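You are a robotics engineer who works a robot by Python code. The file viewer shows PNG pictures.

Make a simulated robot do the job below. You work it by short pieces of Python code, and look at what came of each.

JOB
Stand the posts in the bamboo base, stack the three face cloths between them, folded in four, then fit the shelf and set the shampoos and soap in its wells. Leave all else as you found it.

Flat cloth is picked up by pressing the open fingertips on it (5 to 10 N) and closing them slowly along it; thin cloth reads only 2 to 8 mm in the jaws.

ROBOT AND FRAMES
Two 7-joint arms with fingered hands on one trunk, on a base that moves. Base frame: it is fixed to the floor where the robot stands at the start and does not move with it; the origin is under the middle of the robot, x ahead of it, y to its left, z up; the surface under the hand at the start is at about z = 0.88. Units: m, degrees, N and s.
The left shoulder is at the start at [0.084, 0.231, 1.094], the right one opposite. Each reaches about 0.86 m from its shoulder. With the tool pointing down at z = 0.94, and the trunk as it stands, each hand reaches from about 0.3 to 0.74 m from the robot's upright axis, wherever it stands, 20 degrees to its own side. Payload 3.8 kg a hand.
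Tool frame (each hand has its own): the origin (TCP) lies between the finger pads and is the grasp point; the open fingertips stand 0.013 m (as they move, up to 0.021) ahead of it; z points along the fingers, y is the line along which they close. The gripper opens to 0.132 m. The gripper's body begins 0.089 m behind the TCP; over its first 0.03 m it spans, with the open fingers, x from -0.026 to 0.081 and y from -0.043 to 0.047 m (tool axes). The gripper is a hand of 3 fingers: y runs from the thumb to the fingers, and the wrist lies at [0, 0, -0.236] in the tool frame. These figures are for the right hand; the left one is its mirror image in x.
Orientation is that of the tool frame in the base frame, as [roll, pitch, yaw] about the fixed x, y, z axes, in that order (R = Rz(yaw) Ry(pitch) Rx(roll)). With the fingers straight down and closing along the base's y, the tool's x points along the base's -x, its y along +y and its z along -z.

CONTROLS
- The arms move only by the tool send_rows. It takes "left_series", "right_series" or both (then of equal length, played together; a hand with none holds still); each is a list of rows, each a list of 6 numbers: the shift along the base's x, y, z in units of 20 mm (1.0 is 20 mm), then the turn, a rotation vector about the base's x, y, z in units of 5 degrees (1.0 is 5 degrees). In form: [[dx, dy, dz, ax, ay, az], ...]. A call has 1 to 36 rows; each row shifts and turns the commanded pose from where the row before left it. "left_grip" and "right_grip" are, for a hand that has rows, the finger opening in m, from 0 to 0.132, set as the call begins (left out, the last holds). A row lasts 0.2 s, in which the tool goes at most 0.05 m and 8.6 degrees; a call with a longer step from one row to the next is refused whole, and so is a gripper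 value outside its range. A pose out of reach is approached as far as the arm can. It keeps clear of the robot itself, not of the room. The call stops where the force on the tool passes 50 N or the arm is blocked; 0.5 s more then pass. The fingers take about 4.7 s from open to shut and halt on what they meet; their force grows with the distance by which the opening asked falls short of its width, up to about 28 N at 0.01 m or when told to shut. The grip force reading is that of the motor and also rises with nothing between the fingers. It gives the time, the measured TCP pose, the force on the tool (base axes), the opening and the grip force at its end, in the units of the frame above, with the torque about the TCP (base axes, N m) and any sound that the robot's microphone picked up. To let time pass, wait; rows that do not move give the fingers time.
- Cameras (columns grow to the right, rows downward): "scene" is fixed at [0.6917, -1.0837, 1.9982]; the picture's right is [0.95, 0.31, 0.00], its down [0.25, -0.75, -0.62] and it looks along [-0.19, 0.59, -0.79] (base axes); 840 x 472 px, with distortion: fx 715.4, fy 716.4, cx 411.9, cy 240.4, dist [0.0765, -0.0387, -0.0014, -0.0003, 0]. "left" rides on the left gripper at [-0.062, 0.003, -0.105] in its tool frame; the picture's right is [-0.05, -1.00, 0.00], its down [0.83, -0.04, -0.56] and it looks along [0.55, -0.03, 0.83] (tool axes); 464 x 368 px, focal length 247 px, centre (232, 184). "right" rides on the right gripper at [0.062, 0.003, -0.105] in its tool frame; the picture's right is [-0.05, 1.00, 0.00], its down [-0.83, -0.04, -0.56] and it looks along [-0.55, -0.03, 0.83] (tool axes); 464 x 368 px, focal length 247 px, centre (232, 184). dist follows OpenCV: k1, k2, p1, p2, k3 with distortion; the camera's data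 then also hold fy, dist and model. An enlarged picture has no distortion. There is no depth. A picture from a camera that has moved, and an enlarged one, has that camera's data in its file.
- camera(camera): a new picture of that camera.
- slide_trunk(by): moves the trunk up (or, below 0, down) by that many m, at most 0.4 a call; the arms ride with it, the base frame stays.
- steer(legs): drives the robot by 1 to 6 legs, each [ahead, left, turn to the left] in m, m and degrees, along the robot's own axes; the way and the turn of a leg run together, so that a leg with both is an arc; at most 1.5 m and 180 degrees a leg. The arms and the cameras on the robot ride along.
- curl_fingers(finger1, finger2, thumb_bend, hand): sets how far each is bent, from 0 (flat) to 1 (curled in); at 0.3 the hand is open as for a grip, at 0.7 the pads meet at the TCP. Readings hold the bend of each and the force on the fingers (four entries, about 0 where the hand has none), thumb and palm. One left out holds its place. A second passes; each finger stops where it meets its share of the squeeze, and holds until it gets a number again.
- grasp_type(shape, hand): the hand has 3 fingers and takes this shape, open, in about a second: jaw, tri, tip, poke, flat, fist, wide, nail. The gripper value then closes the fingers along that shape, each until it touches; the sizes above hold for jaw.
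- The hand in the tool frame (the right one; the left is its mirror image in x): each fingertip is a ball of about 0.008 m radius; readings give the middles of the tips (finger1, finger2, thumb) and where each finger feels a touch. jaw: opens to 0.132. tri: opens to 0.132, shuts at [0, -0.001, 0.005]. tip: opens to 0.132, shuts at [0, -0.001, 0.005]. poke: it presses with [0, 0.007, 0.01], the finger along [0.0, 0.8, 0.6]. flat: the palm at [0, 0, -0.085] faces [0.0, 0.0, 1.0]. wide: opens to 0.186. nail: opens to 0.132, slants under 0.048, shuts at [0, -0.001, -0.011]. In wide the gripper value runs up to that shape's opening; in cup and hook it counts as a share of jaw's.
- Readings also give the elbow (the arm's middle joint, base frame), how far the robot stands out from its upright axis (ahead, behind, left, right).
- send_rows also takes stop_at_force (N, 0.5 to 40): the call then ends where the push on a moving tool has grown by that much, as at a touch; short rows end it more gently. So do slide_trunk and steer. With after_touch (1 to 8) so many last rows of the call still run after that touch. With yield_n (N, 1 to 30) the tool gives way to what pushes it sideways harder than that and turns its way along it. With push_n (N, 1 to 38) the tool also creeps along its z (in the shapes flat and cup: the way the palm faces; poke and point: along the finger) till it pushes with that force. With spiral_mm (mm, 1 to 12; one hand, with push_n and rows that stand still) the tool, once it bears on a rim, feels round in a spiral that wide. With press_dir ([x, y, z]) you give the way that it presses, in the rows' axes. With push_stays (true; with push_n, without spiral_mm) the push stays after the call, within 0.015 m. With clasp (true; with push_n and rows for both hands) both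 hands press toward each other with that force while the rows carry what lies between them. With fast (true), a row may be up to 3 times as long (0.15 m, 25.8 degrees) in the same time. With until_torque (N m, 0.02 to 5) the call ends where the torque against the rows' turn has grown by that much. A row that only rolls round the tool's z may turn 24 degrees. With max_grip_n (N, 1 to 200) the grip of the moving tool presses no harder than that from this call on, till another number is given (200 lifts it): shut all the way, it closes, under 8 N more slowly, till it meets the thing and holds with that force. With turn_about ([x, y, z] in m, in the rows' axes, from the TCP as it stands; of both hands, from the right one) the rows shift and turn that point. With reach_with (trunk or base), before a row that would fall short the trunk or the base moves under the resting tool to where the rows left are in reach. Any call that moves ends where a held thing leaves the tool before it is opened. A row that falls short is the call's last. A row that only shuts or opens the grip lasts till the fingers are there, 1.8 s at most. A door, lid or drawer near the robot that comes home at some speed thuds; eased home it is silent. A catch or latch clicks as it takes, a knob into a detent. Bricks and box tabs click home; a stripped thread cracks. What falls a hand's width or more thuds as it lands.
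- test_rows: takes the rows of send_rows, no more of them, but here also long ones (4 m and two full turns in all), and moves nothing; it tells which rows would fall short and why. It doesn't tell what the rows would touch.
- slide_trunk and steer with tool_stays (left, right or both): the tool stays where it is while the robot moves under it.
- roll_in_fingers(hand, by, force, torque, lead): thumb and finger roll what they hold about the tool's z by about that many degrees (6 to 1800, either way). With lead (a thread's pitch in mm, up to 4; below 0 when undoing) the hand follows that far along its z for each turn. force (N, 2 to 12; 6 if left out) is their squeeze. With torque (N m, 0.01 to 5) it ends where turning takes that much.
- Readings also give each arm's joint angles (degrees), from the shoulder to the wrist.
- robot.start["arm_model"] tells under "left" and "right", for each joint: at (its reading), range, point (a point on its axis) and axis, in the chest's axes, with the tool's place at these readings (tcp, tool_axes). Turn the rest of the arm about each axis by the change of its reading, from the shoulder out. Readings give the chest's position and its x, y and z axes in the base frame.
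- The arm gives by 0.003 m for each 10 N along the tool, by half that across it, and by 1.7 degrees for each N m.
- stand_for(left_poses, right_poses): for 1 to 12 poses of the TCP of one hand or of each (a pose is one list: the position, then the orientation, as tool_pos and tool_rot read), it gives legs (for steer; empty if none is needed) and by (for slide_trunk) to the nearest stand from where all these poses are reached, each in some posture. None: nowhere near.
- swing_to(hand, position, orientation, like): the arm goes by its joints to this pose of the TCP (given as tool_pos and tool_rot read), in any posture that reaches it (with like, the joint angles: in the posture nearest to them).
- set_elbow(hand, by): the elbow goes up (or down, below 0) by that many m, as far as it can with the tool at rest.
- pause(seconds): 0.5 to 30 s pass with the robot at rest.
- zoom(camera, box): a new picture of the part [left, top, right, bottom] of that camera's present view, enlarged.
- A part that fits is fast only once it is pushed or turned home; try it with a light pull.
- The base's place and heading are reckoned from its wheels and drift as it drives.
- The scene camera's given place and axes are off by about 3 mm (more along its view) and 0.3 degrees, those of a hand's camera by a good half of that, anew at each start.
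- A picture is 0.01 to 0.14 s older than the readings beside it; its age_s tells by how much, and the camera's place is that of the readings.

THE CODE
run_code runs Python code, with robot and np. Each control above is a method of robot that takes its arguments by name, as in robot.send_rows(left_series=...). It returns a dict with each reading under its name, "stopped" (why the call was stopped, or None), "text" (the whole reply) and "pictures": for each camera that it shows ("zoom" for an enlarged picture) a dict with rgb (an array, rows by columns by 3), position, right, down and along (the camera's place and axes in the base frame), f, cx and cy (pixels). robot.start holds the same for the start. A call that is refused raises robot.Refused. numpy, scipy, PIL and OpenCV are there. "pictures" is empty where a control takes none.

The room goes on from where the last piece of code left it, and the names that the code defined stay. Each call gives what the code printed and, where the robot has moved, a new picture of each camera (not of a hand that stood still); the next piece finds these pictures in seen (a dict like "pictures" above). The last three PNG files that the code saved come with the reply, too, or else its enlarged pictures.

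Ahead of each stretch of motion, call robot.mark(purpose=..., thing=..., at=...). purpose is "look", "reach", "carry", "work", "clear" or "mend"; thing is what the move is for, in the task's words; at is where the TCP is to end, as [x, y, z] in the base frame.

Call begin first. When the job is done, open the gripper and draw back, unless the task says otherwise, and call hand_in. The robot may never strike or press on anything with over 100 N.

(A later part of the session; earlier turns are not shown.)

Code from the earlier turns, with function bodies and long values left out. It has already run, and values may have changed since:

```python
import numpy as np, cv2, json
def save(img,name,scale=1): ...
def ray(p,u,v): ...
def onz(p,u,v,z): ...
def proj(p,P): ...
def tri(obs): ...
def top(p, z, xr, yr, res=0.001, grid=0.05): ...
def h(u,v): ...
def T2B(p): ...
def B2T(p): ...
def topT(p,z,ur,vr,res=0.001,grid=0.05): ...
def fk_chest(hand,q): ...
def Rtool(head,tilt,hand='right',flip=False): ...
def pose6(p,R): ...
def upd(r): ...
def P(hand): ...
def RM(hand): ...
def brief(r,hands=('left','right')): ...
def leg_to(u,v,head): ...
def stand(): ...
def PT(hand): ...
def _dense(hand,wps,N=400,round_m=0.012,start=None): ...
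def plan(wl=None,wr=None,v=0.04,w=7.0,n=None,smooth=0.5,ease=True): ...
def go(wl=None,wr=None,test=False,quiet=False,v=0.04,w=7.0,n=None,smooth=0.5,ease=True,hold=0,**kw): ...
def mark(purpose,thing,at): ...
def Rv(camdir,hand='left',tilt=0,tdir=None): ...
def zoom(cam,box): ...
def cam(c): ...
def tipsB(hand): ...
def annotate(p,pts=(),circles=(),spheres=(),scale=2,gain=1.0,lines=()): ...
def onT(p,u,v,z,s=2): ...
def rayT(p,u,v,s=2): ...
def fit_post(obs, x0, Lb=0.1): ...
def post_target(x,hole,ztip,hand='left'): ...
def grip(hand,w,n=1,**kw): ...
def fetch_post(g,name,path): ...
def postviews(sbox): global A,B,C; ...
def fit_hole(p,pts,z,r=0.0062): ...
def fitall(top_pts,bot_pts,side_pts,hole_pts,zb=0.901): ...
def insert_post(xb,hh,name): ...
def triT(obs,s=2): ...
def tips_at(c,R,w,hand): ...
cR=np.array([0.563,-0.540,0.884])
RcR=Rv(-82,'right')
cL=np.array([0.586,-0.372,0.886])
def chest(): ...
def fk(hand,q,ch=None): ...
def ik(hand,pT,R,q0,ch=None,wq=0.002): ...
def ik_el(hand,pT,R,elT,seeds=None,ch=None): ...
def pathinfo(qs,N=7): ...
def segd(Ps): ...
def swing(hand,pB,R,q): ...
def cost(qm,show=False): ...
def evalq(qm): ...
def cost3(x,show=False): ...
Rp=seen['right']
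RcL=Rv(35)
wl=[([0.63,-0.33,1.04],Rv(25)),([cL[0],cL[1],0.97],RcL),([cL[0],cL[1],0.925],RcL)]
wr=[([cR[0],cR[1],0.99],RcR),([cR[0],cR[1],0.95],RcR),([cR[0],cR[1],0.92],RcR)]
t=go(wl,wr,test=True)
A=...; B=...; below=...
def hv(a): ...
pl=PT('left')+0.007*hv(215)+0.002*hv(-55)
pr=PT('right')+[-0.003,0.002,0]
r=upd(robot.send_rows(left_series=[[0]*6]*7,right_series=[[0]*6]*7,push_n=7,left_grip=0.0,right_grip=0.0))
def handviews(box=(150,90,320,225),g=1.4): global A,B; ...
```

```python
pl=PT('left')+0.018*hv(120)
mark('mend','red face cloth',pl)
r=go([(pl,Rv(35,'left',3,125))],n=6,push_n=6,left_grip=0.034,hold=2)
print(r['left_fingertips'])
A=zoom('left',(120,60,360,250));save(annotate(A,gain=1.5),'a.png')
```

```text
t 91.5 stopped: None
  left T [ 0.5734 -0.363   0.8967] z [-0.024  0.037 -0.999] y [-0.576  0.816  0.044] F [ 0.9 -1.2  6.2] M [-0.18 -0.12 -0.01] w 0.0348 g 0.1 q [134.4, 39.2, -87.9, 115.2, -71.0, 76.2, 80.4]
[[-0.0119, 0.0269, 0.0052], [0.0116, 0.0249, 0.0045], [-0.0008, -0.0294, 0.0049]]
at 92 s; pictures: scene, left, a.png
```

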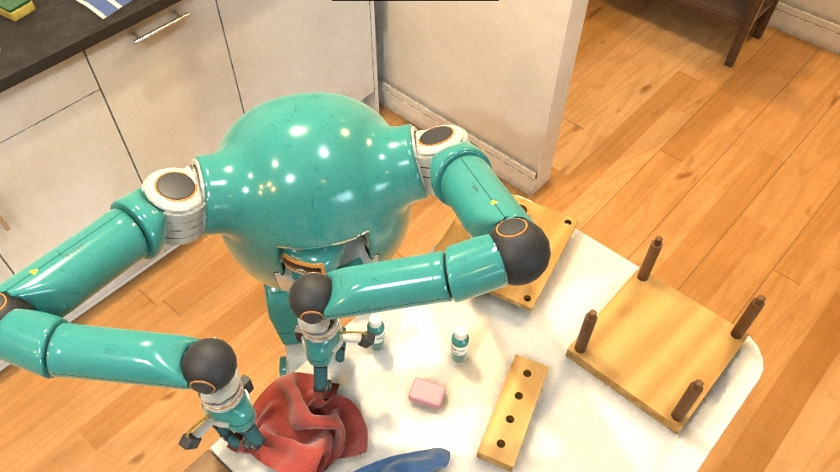

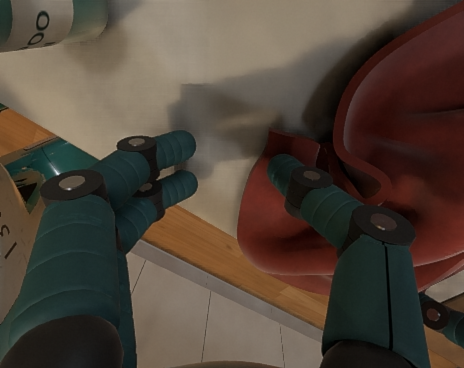

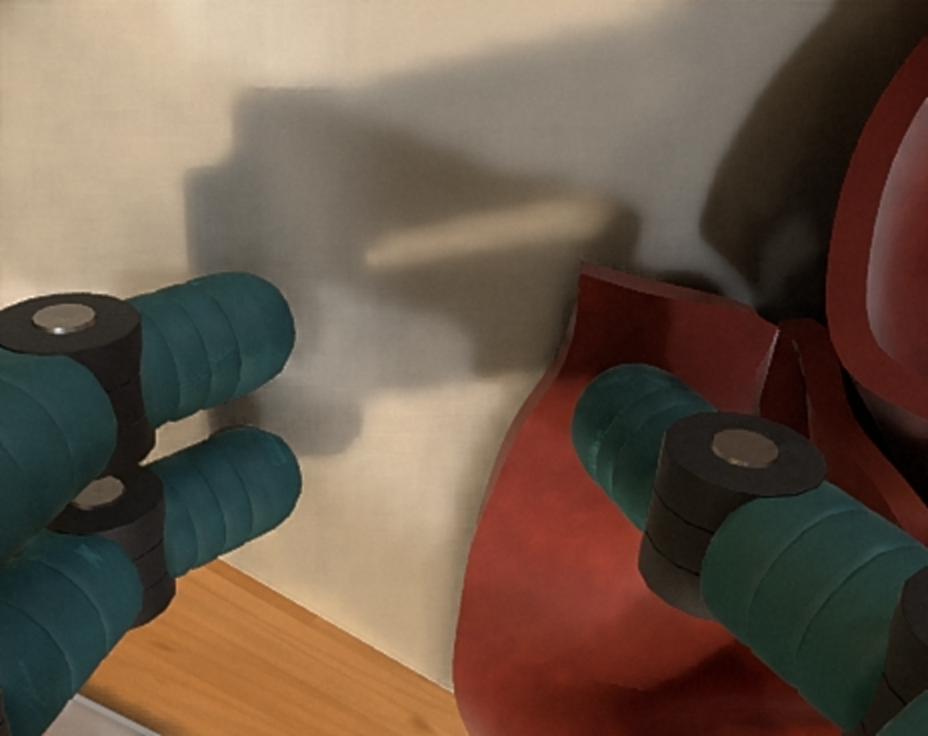

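```python
pl=PT('left')+0.042*hv(108)
mark('mend','red face cloth',pl)
r=go([pl],n=5,push_n=5,quiet=True)
p0=PT('left')
tgt=p0+0.05*hv(-55)+0.004*hv(215);tgt[2]=0.908
r=go([p0+[0,0,0.016],(tgt+[0,0,0.004],Rv(35,'left',1,125)),(tgt,Rv(35,'left',1,125))],v=0.02,smooth=0.3)
print(r['left_fingertips'])
A=zoom('left',(120,60,360,250));save(annotate(A,gain=1.5,spheres=below('left',0.89)),'a.png')
```

```text
t 94.6 stopped: None
  left T [ 0.585  -0.3651  0.9064] z [-0.017  0.02  -1.   ] y [-0.576  0.817  0.026] F [0.1 0.1 0.2] M [-0.02  0.   -0.01] w 0.0331 g 0.1 q [134.2, 40.9, -86.8, 114.8, -71.3, 77.4, 78.8]
[[-0.0119, 0.0269, 0.0052], [0.0116, 0.0249, 0.0045], [-0.0003, -0.026, 0.0051]]
at 95 s; pictures: scene, left, a.png
```

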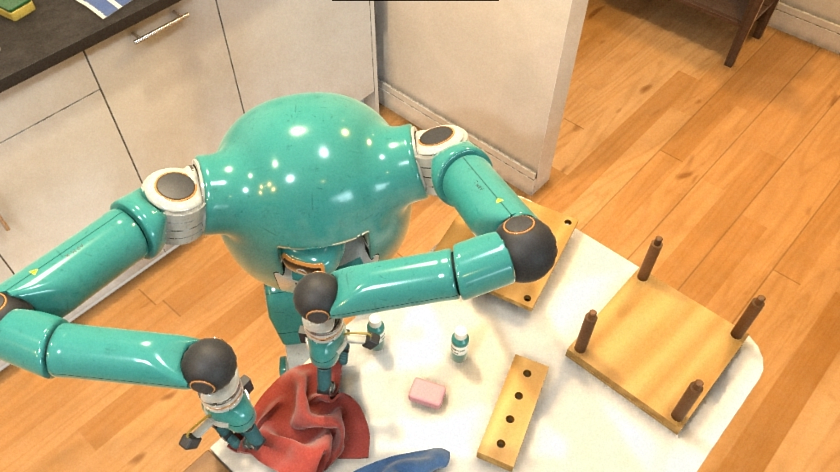

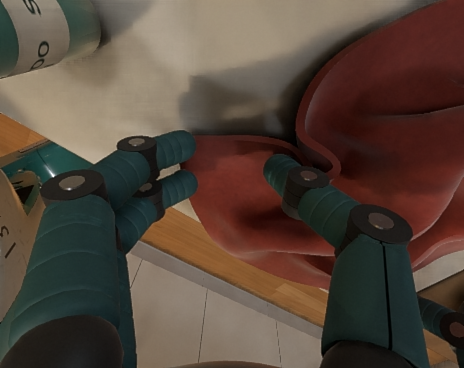

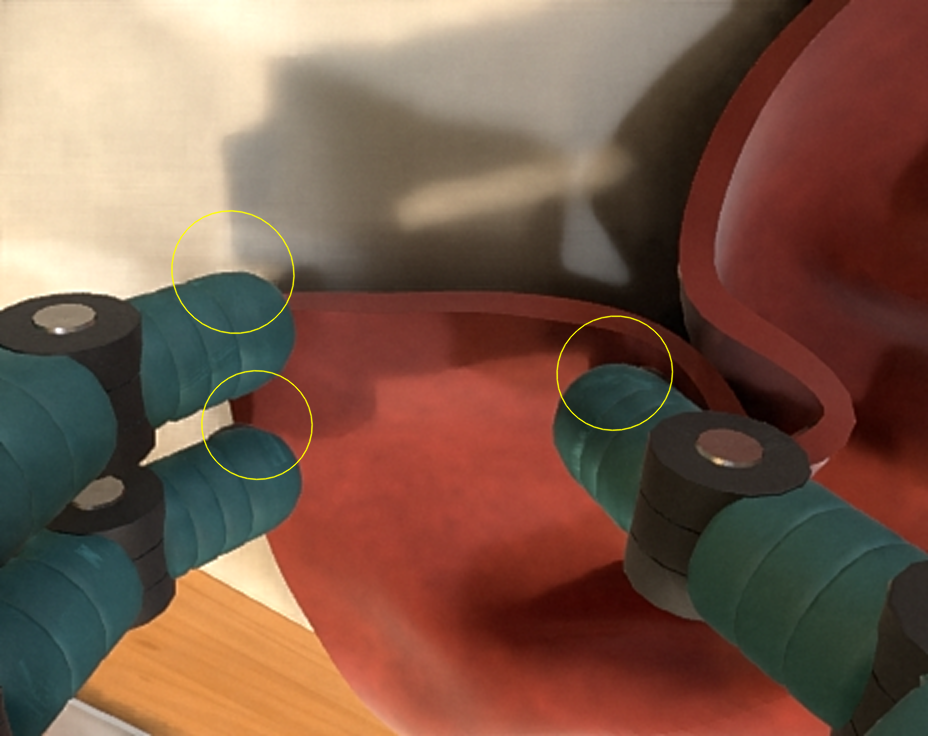

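```python
pl=PT('left')+0.010*hv(215)+0.005*hv(-55);pl[2]=0.899
mark('work','red face cloth',pl)
r=go([(pl,Rv(35,'left',0,125))],n=2,quiet=True)
r=upd(robot.send_rows(left_series=[[0]*6]*4,push_n=7));brief(r,['left']);print(r['left_fingertips'])
A=zoom('left',(120,60,360,250));save(annotate(A,gain=1.5),'a.png')
```

```text
t 96.4 stopped: None
  left T [ 0.5795 -0.375   0.895 ] z [ 0.007 -0.004 -1.   ] y [-0.572  0.82  -0.007] F [0.1 0.9 6.2] M [ 0.04 -0.01 -0.01] w 0.0354 g 0.0 q [133.9, 38.6, -87.7, 114.6, -74.3, 76.0, 80.8]
[[-0.0118, 0.0253, 0.0046], [0.0116, 0.0249, 0.0045], [0.0, -0.0266, 0.0037]]
at 96 s; pictures: scene, left, a.png
```

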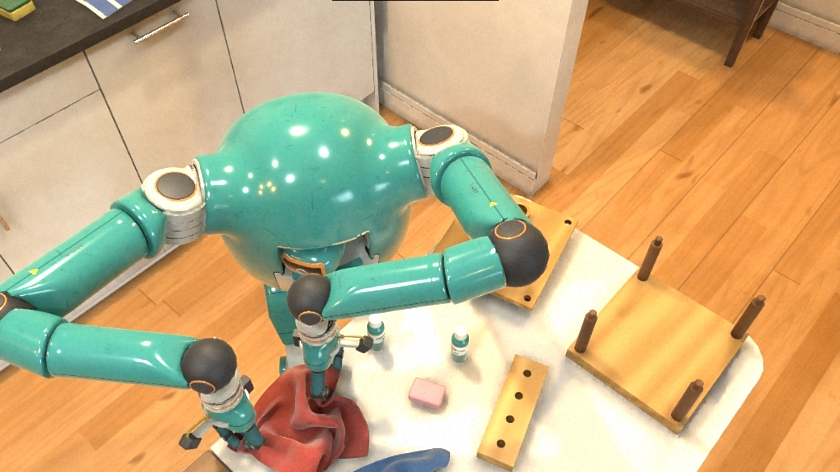

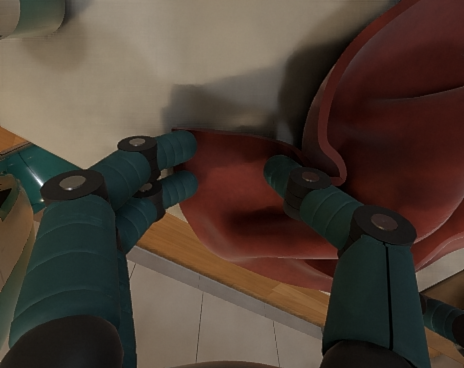

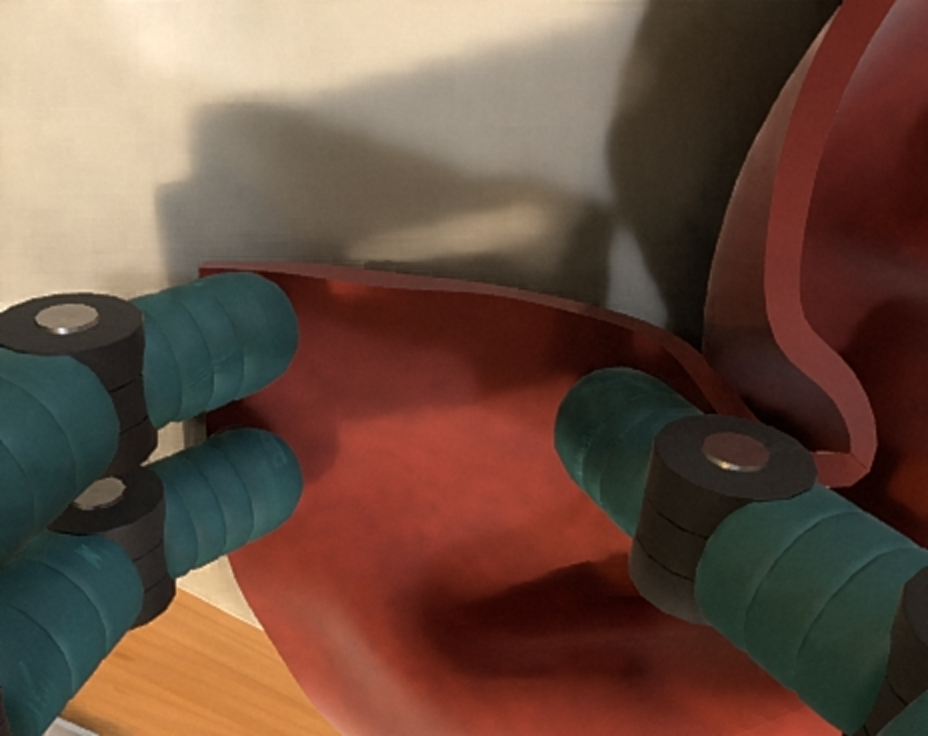

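```python
r=upd(robot.send_rows(left_series=[[0]*6]*5,push_n=7,left_grip=0.0));brief(r,['left']);print(r['left_fingertips'])
handviews()
```

```text
t 99.9 stopped: None
  left T [ 0.5795 -0.3753  0.8946] z [ 0.005 -0.005 -1.   ] y [-0.571  0.821 -0.007] F [-0.5 -0.9  6.2] M [-0.01  0.03 -0.02] w 0.0055 g 28.0 q [133.8, 38.7, -87.7, 114.7, -74.5, 75.9, 80.8]
[[-0.0123, 0.0089, 0.0051], [0.012, 0.0031, 0.005], [-0.0004, -0.011, 0.0022]]
at 100 s; pictures: scene, left, a.png, b.png
```

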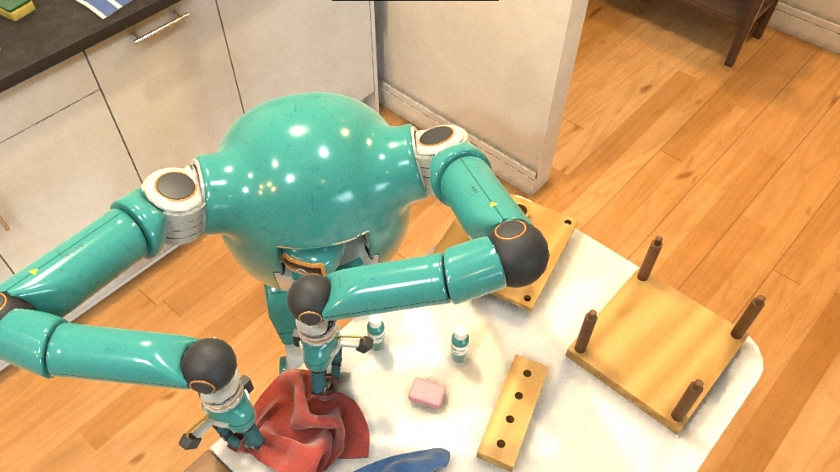

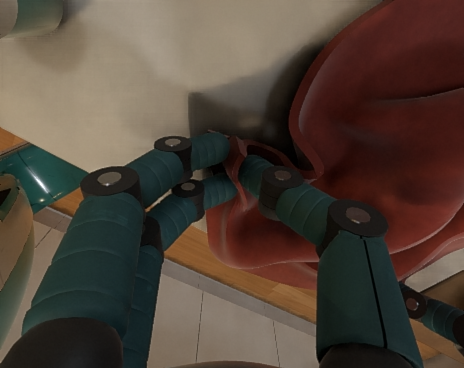

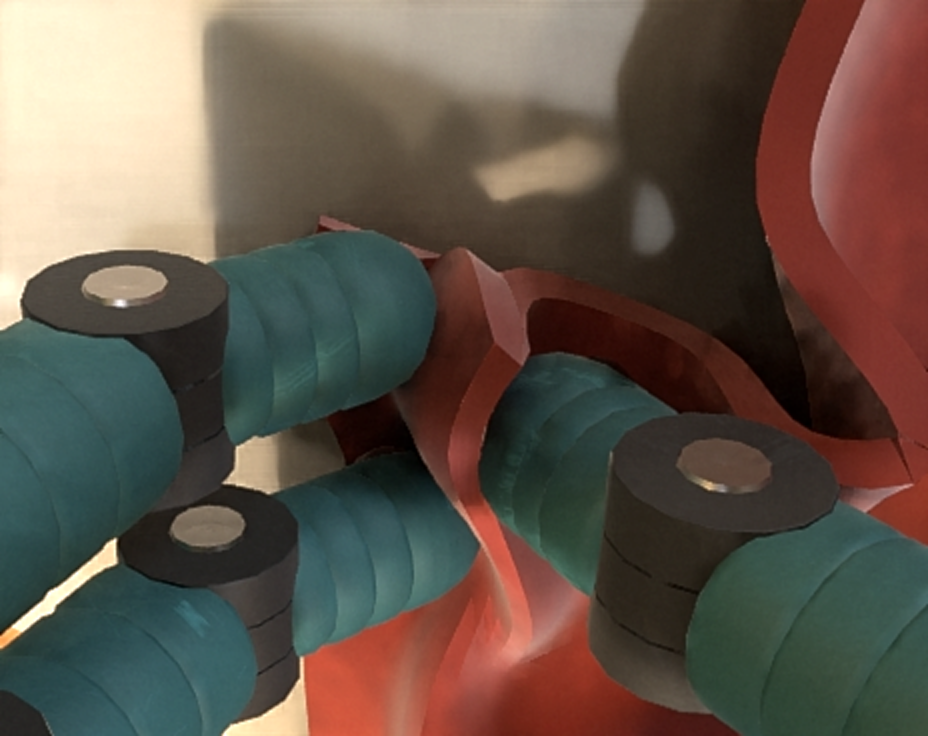

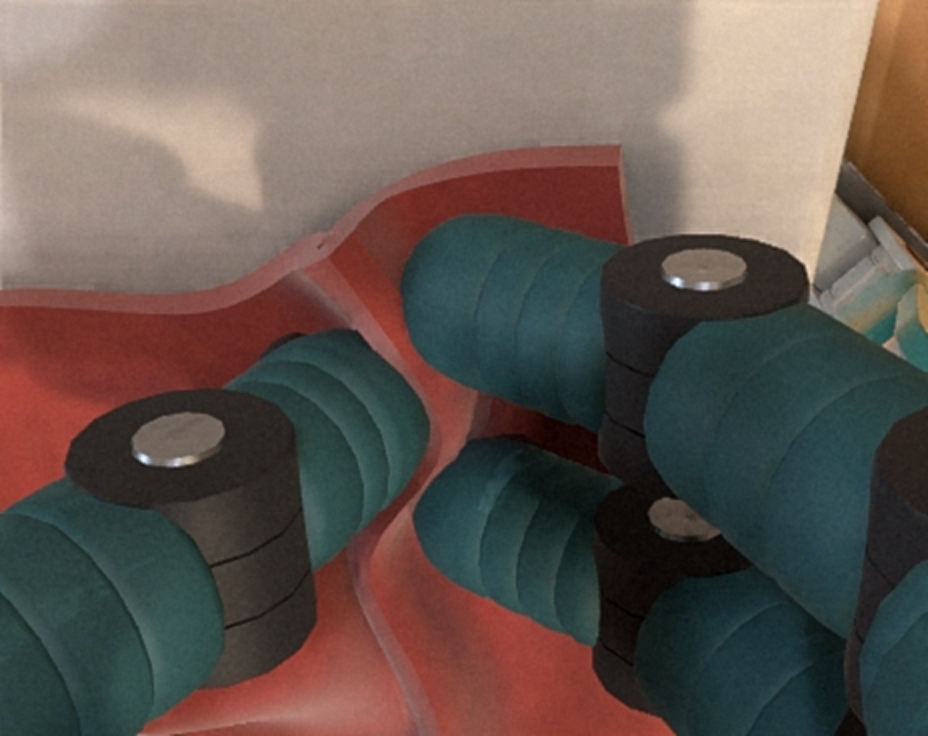

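```python
RL=Rv(90);RR=Rv(-90,'right')
wl=[([0.578,-0.372,0.93],Rv(42)),([0.57,-0.35,1.02],Rv(70)),([0.56,-0.340,1.14],RL)]
wr=[([0.560,-0.540,0.93],Rv(-84,'right')),([0.56,-0.548,1.02],RR),([0.56,-0.550,1.14],RR)]
t=go(wl,wr,test=True,v=0.03)
if 'every row is in reach' in t['text']:
    mark('work','red face cloth',wl[-1][0])
    r=go(wl,wr,v=0.03)
    C=zoom('scene',[160,270,440,472]);save(annotate(C,scale=1),'c.png')
```

```text
12 rows; every row is in reach
left fingertips at the last pose, as now bent (base frame): [[0.369, -0.525, 1.132], [0.364, -0.55, 1.132], [0.382, -0.544, 1.135]]
right fingertips at the last pose, as now bent (base frame): [[0.276, -0.74, 1.131], [0.285, -0.718, 1.131], [0.294, -0.735, 1.131]]
t 102.7 stopped: None
  left T [ 0.5604 -0.3394  1.1369] z [-0.007 -0.002 -1.   ] y [-1.    -0.002  0.007] F [-0.1 -0.9 -0.4] M [-0.01  0.01 -0.03] w 0.0046 g 28.1 q [157.3, 46.7, -76.5, 99.8, -45.3, 97.1, 126.2]
  right T [ 0.56   -0.55    1.1361] z [-0.004  0.003 -1.   ] y [-1.    -0.004  0.003] F [ 0.1  1.  -0.5] M [0.   0.02 0.02] w 0.0 g 27.8 q [144.0, 72.7, -75.2, 96.2, -57.2, 111.3, 28.1]
at 103 s; pictures: scene, right, left, c.png
```

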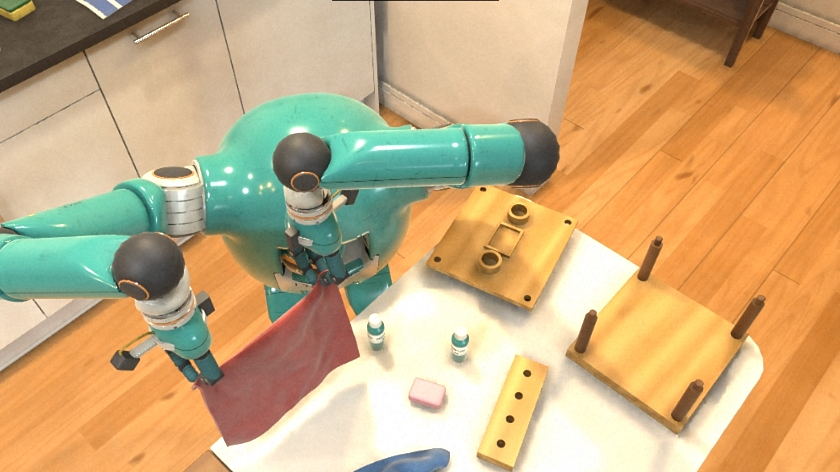

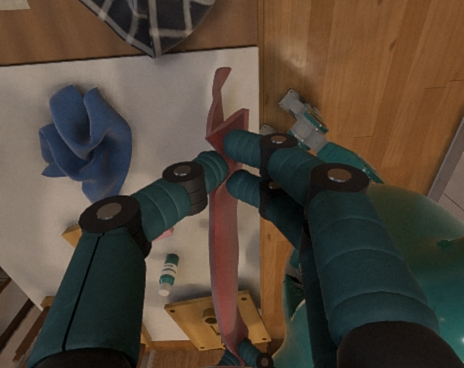

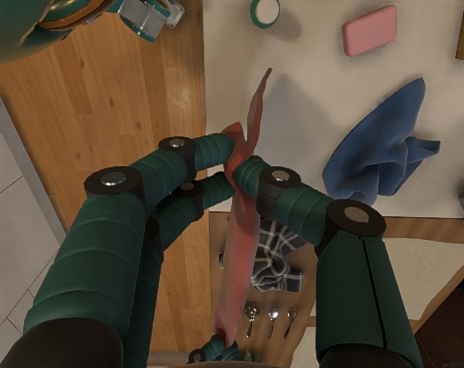

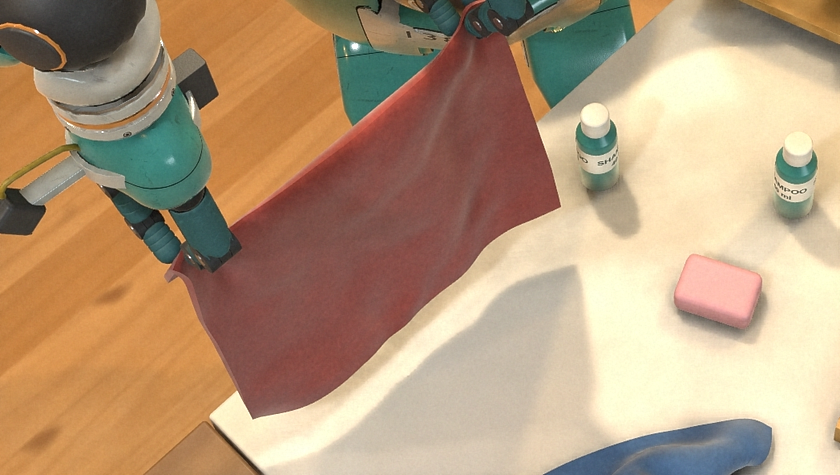

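```python
Rp=seen['right'];Lp=seen['left']
OFF=np.array([-0.003,0.005,0.0])   # arm frame minus scene frame near the folding place
def sceneA(p):
    q=dict(p);q['position']=np.array(p['position'])+T2B(OFF);return q
Cs=sceneA(C)
X,e=tri([(Cs,253,418),(Rp,230,68)]);print('R bottom',B2T(X),e)
X,e=tri([(Cs,560,207),(Lp,271,68)]);print('L bottom',B2T(X),e)
print(onT(Rp,230,68,0.905,1),onT(Lp,271,68,0.905,1))
```

```text
R bottom [ 0.5612 -0.5636  0.9062] [3.1, 3.1]
L bottom [ 0.6062 -0.3231  0.9222] [2.3, 2.3]
[ 0.561  -0.5603  0.905 ] [ 0.6072 -0.3273  0.905 ]
at 103 s; pictures: none, as the robot has not moved
```

```python
A=zoom('left',(170,50,330,200));B=zoom('right',(150,50,310,200));C=zoom('scene',[270,260,400,400])
save(annotate(A,gain=1.5),'a.png');save(annotate(B,gain=1.5),'b.png');save(annotate(C,scale=1),'c.png')
```

```text
at 107 s; pictures: a.png, b.png, c.png
```

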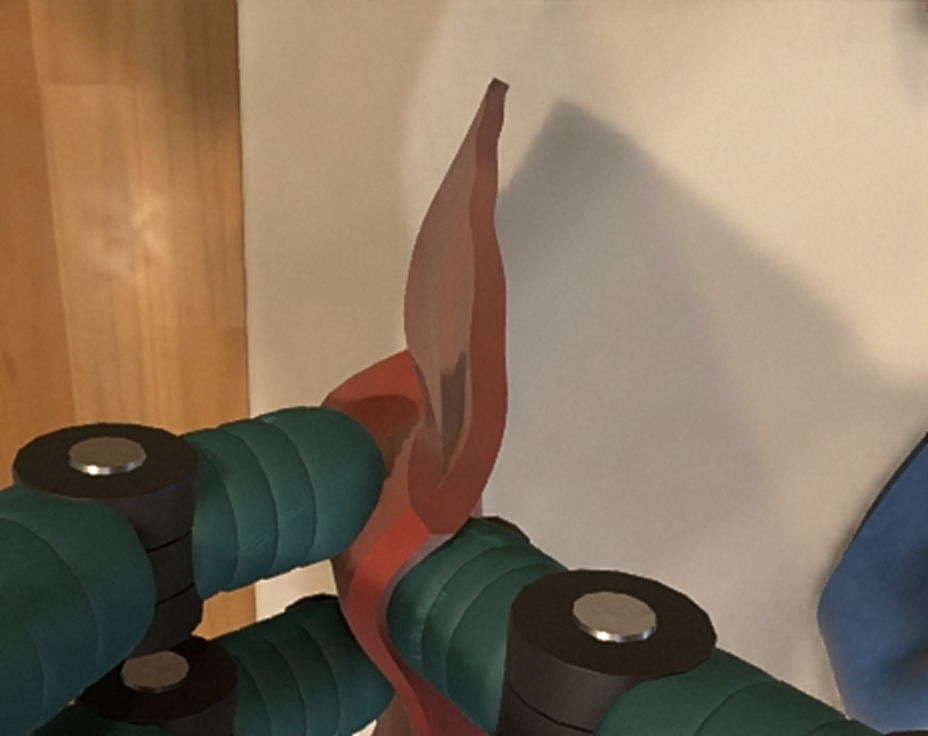

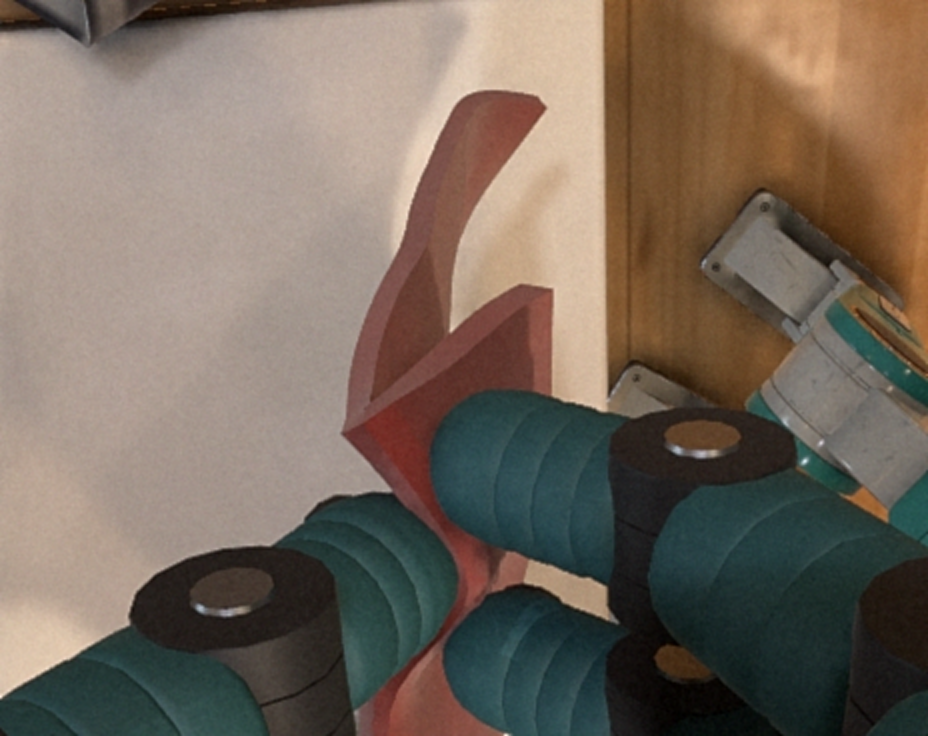

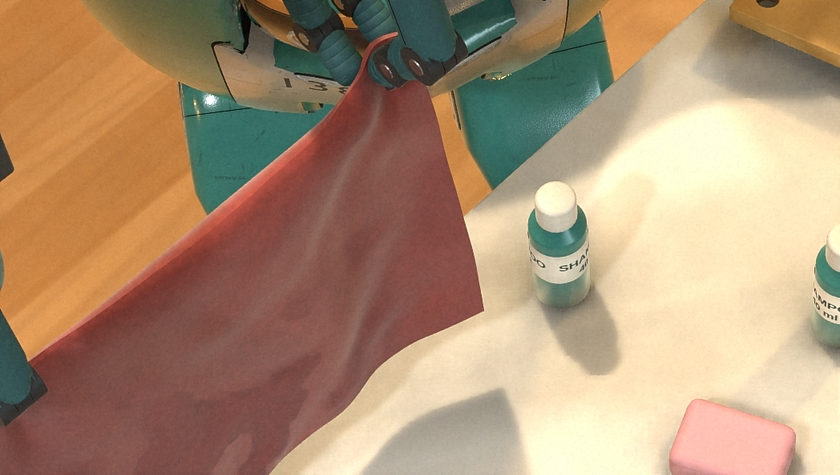

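```python
def both(path,vl,vr,Rl=None,Rr=None):
    Rl=RL if Rl is None else Rl;Rr=RR if Rr is None else Rr
    return [([u,vl,z],Rl) for u,z in path],[([u,vr,z],Rr) for u,z in path]
wl,wr=both([(0.545,1.115),(0.60,1.082),(0.66,1.035),(0.705,0.985)],-0.340,-0.549)
t=go(wl,wr,test=True,v=0.018)
if 'every row is in reach' in t['text']:
    mark('work','red face cloth',wl[-1][0])
    r=go(wl,wr,v=0.018)
    C=zoom('scene',[200,300,440,472]);save(annotate(C,scale=1),'c.png')
```

```text
16 rows; every row is in reach
left fingertips at the last pose, as now bent (base frame): [[0.502, -0.586, 0.981], [0.495, -0.609, 0.98], [0.513, -0.604, 0.983]]
right fingertips at the last pose, as now bent (base frame): [[0.408, -0.799, 0.98], [0.418, -0.777, 0.98], [0.427, -0.794, 0.98]]
t 114.4 stopped: None
  left T [ 0.7058 -0.3401  0.9841] z [ 0.002  0.005 -1.   ] y [-1.     0.002 -0.002] F [-0.1 -0.4 -0.2] M [-0.05 -0.   -0.02] w 0.0046 g 28.3 q [138.0, 56.9, -86.8, 106.5, -64.9, 86.7, 111.4]
  right T [ 0.7047 -0.5494  0.9853] z [ 0.002 -0.002 -1.   ] y [-1.     0.007 -0.002] F [ 0.1  0.8 -0.1] M [-0.03  0.02  0.  ] w 0.0 g 28.0 q [129.7, 53.6, -82.1, 81.4, -72.3, 94.7, 22.8]
at 114 s; pictures: scene, right, left, c.png
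```

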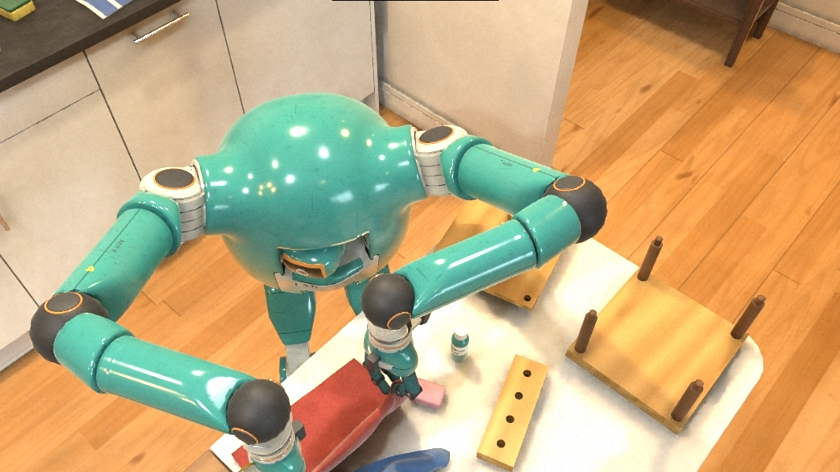

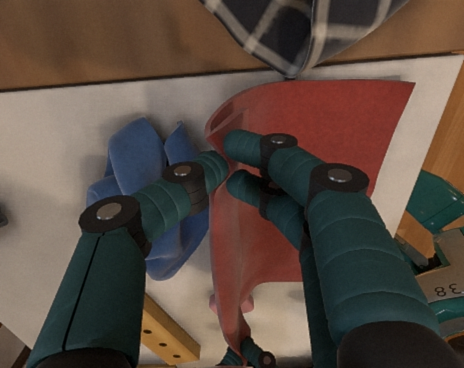

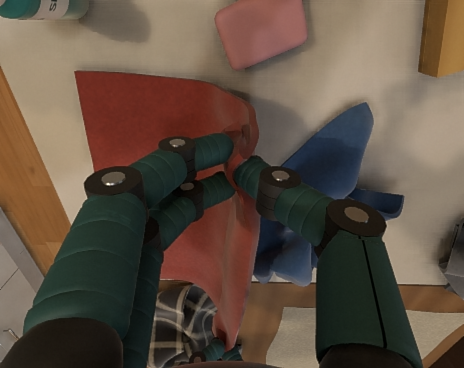

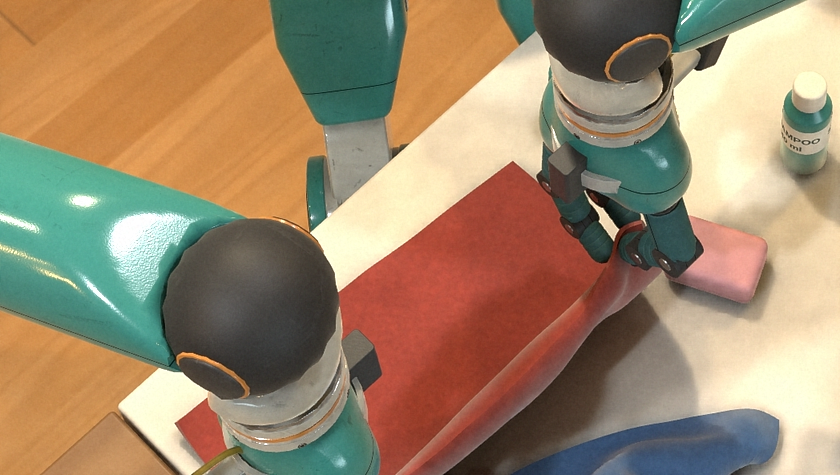

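```python
Rp=seen['right'];Lp=seen['left']
bl=onT(Lp,75,71,0.883,1);br=onT(Rp,415,83,0.883,1);print(bl,br,np.linalg.norm(bl-br))
print(onT(Lp,190,79,0.883,1),onT(Rp,300,80,0.883,1),onT(Lp,93,170,0.883,1),onT(Rp,372,195,0.883,1))
print(onT(sceneA(C),513,161,0.883,1),onT(sceneA(C),175,424,0.883,1))
```

```text
[ 0.5841 -0.3184  0.883 ] [ 0.5592 -0.561   0.883 ] 0.2438323616571585
[ 0.6719 -0.3197  0.883 ] [ 0.6503 -0.5685  0.883 ] [ 0.5753 -0.4067  0.883 ] [ 0.5652 -0.4512  0.883 ]
[ 0.5832 -0.3152  0.883 ] [ 0.5608 -0.5677  0.883 ]
at 114 s; pictures: none, as the robot has not moved
```

```python
RL2=Rv(85);RR2=Rv(-95,'right')
wl=[([0.675,-0.340,0.962],RL2),([0.643,-0.340,0.935],RL2),([0.626,-0.340,0.906],RL2)]
wr=[([0.665,-0.548,0.962],RR2),([0.625,-0.546,0.935],RR2),([0.603,-0.545,0.906],RR2)]
mark('work','red face cloth',wl[-1][0])
r=go(wl,wr,v=0.016)
handviews((110,50,370,256))
```

```text
t 117.1 stopped: None
  left T [ 0.6258 -0.3398  0.9065] z [ 0.003 -0.    -1.   ] y [-0.996  0.089 -0.003] F [-0.1 -0.1  0.2] M [-0.03  0.01 -0.02] w 0.0046 g 28.0 q [133.8, 49.2, -88.9, 119.2, -73.0, 76.5, 124.6]
  right T [ 0.6029 -0.5446  0.9064] z [-0.005  0.007 -1.   ] y [-0.997  0.08   0.005] F [0.6 0.3 1.2] M [-0.06  0.06  0.01] w 0.0 g 28.1 q [122.1, 69.5, -84.5, 110.9, -76.0, 84.2, 37.6]
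at 117 s; pictures: scene, right, left, a.png, b.png
```

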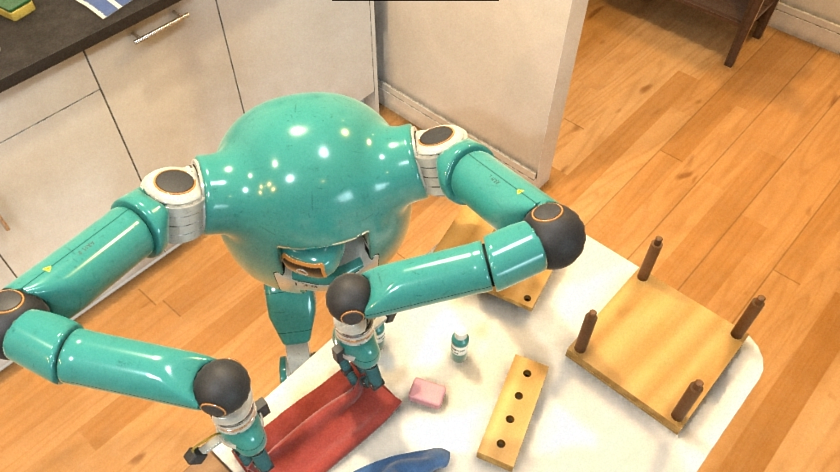

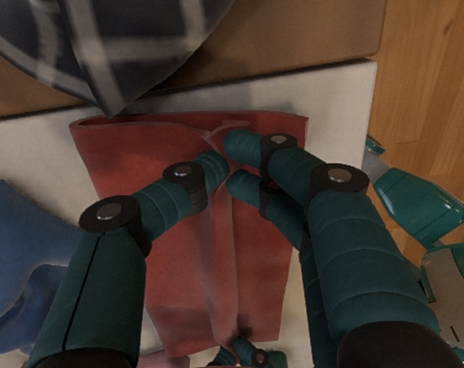

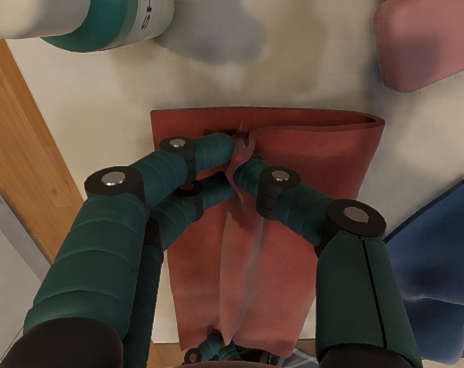

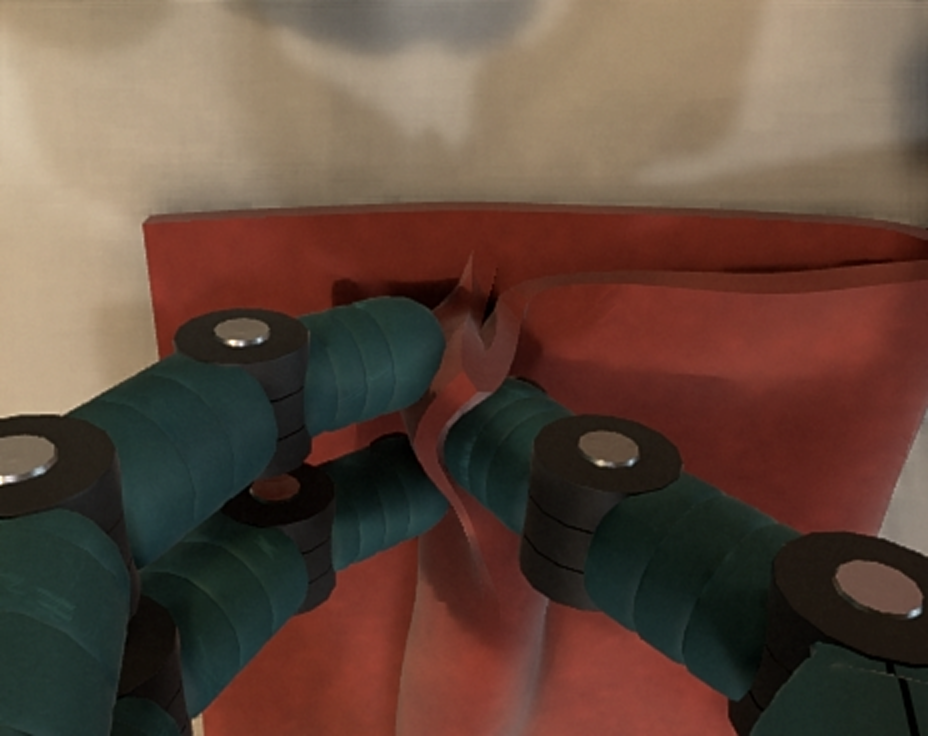

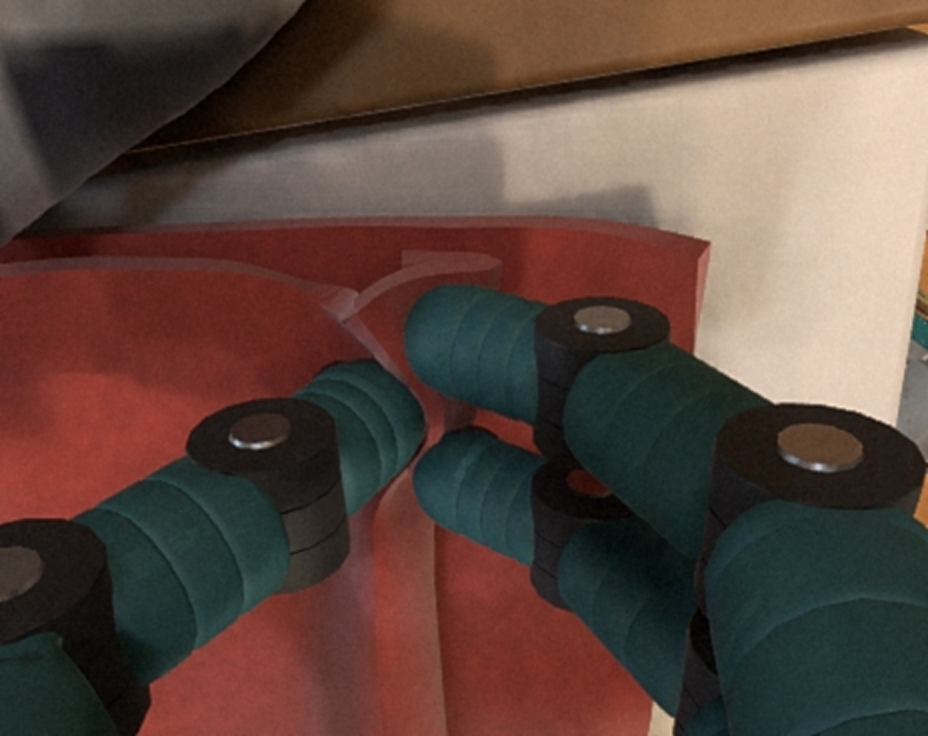

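```python
pl=PT('left');pr=PT('right');du=hv(-5)
wl=[pl-0.006*du+[0,0,0.021],pl-0.020*du+[0,0,0.016],pl-0.010*du+[0,0.001,0.004],pl-0.002*du+[0,0.001,-0.004]]
wr=[pr-0.006*du+[0,0,0.021],pr-0.020*du+[0,0,0.016],pr-0.010*du+[0,-0.001,0.004],pr-0.002*du+[0,-0.001,-0.004]]
r=go(wl,wr,v=0.009,smooth=0.3)
handviews((110,50,370,256))
```

```text
t 119.6 stopped: None
  left T [ 0.6235 -0.3389  0.903 ] z [ 0.003 -0.002 -1.   ] y [-0.996  0.089 -0.003] F [-0.1 -0.5  2. ] M [-0.03  0.01 -0.01] w 0.0046 g 27.9 q [134.2, 49.0, -89.9, 119.7, -73.2, 75.5, 125.0]
  right T [ 0.6008 -0.5455  0.9027] z [ 0.002 -0.    -1.   ] y [-0.997  0.082 -0.002] F [0.2 0.8 2.1] M [-0.04  0.02  0.  ] w 0.0 g 27.7 q [121.3, 69.9, -84.1, 111.8, -77.0, 84.0, 38.1]
at 120 s; pictures: scene, right, left, a.png, b.png
```

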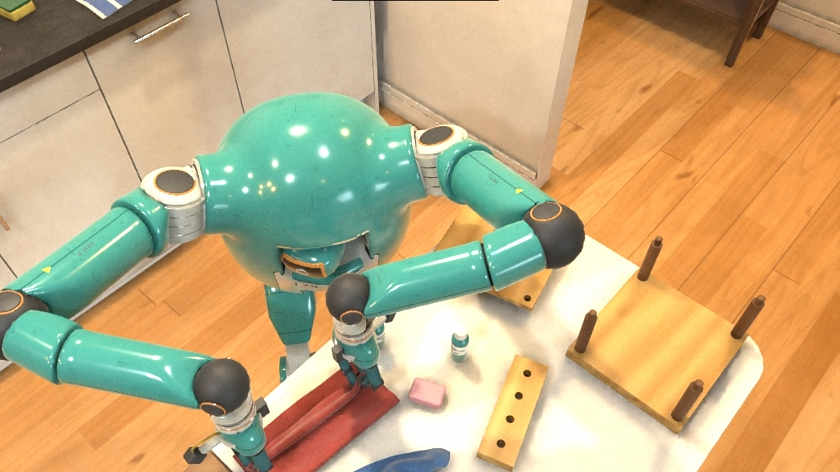

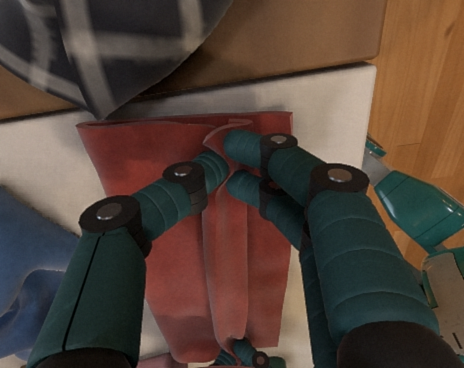

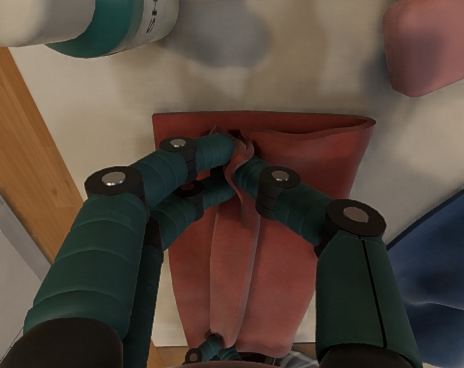

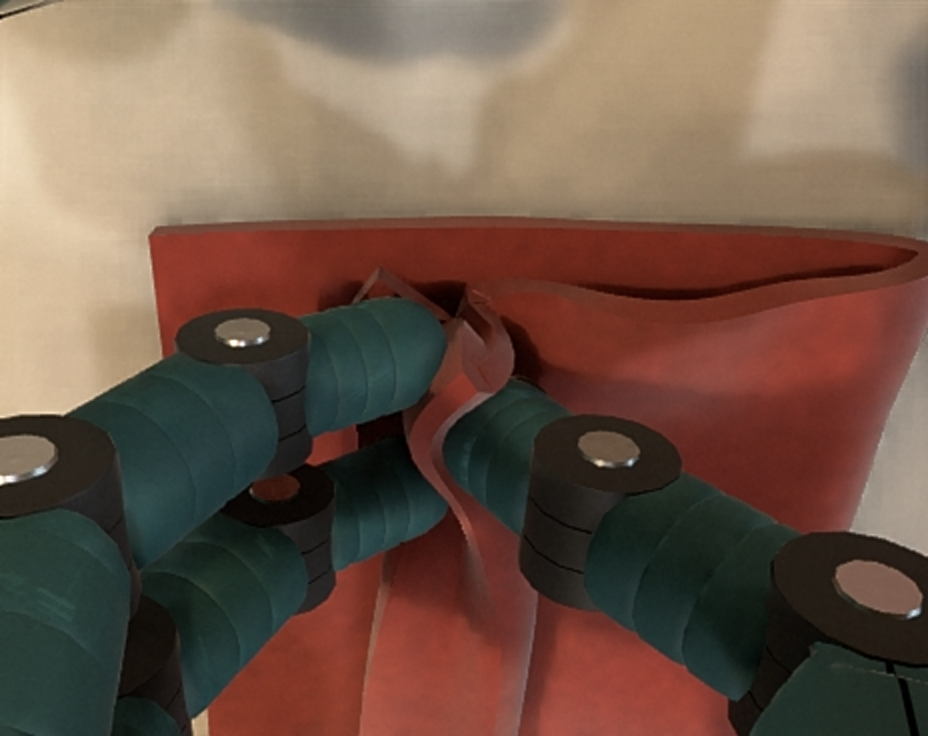

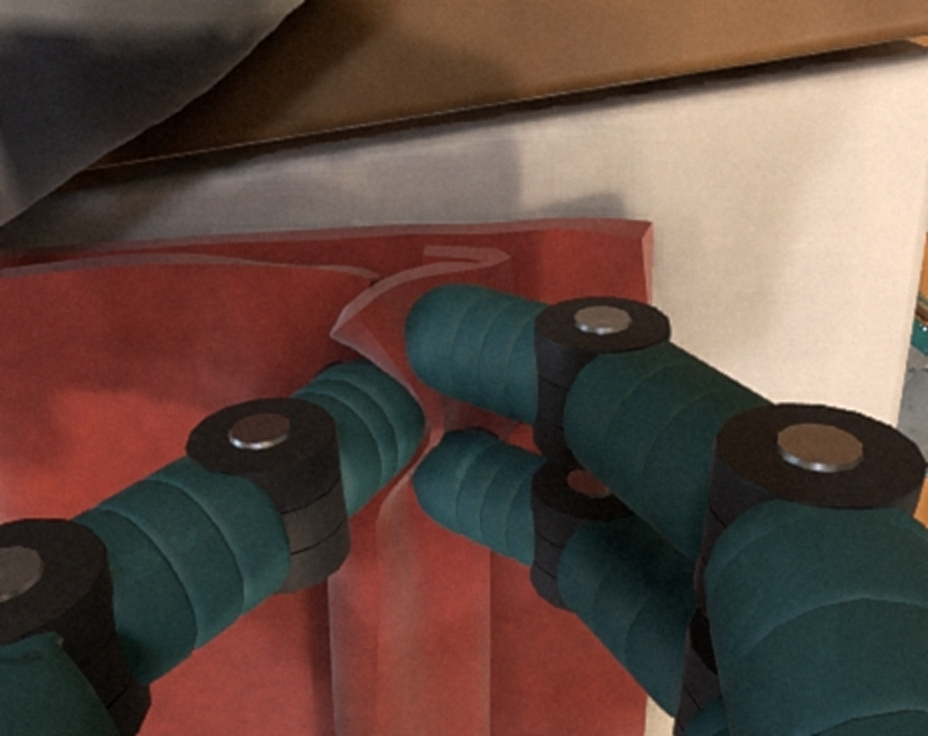

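```python
pl=PT('left');pr=PT('right')
mark('clear','red face cloth',pl-0.013*du+[0,0,0.03])
r=go([pl-0.013*du],[pr-0.013*du],n=5,ease=False,left_grip=0.027,right_grip=0.027)
pl=PT('left');pr=PT('right')
r=go([pl+[0,0,0.04]],[pr+[0,0,0.04]],v=0.015)
handviews((110,50,370,256))
```

```text
t 121.0 stopped: None
  left T [ 0.6102 -0.3375  0.9026] z [ 0.005 -0.002 -1.   ] y [-0.996  0.089 -0.005] F [0.1 0.  0. ] M [-0.01 -0.01  0.  ] w 0.0273 g 0.0 q [134.8, 47.7, -89.5, 121.0, -73.2, 75.1, 127.6]
  right T [ 0.588  -0.5442  0.9013] z [ 0.002  0.002 -1.   ] y [-0.997  0.082 -0.002] F [ 0.3  0.  -0.2] M [-0.    0.05  0.01] w 0.0235 g 4.2 q [121.0, 71.9, -83.9, 114.8, -77.1, 83.7, 39.1]
t 122.1 stopped: stopped in row 4 (right hand): the held thing left the tool; the commanded pose is now the measured one
  left T [ 0.6105 -0.3377  0.9338] z [ 0.005 -0.002 -1.   ] y [-0.996  0.089 -0.005] F [-0.   0.1 -0.1] M [-0.01 -0.02  0.  ] w 0.0273 g 0.2 q [137.1, 49.0, -86.9, 119.6, -69.1, 78.1, 125.9]
  right T [ 0.5878 -0.5441  0.9336] z [ 0.002  0.002 -1.   ] y [-0.997  0.082 -0.002] F [ 0.1  0.3 -0.4] M [-0.05  0.02 -0.01] w 0.0264 g 0.0 q [123.7, 72.4, -81.7, 113.5, -73.8, 87.3, 38.4]
at 122 s; pictures: scene, right, left, a.png, b.png
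```

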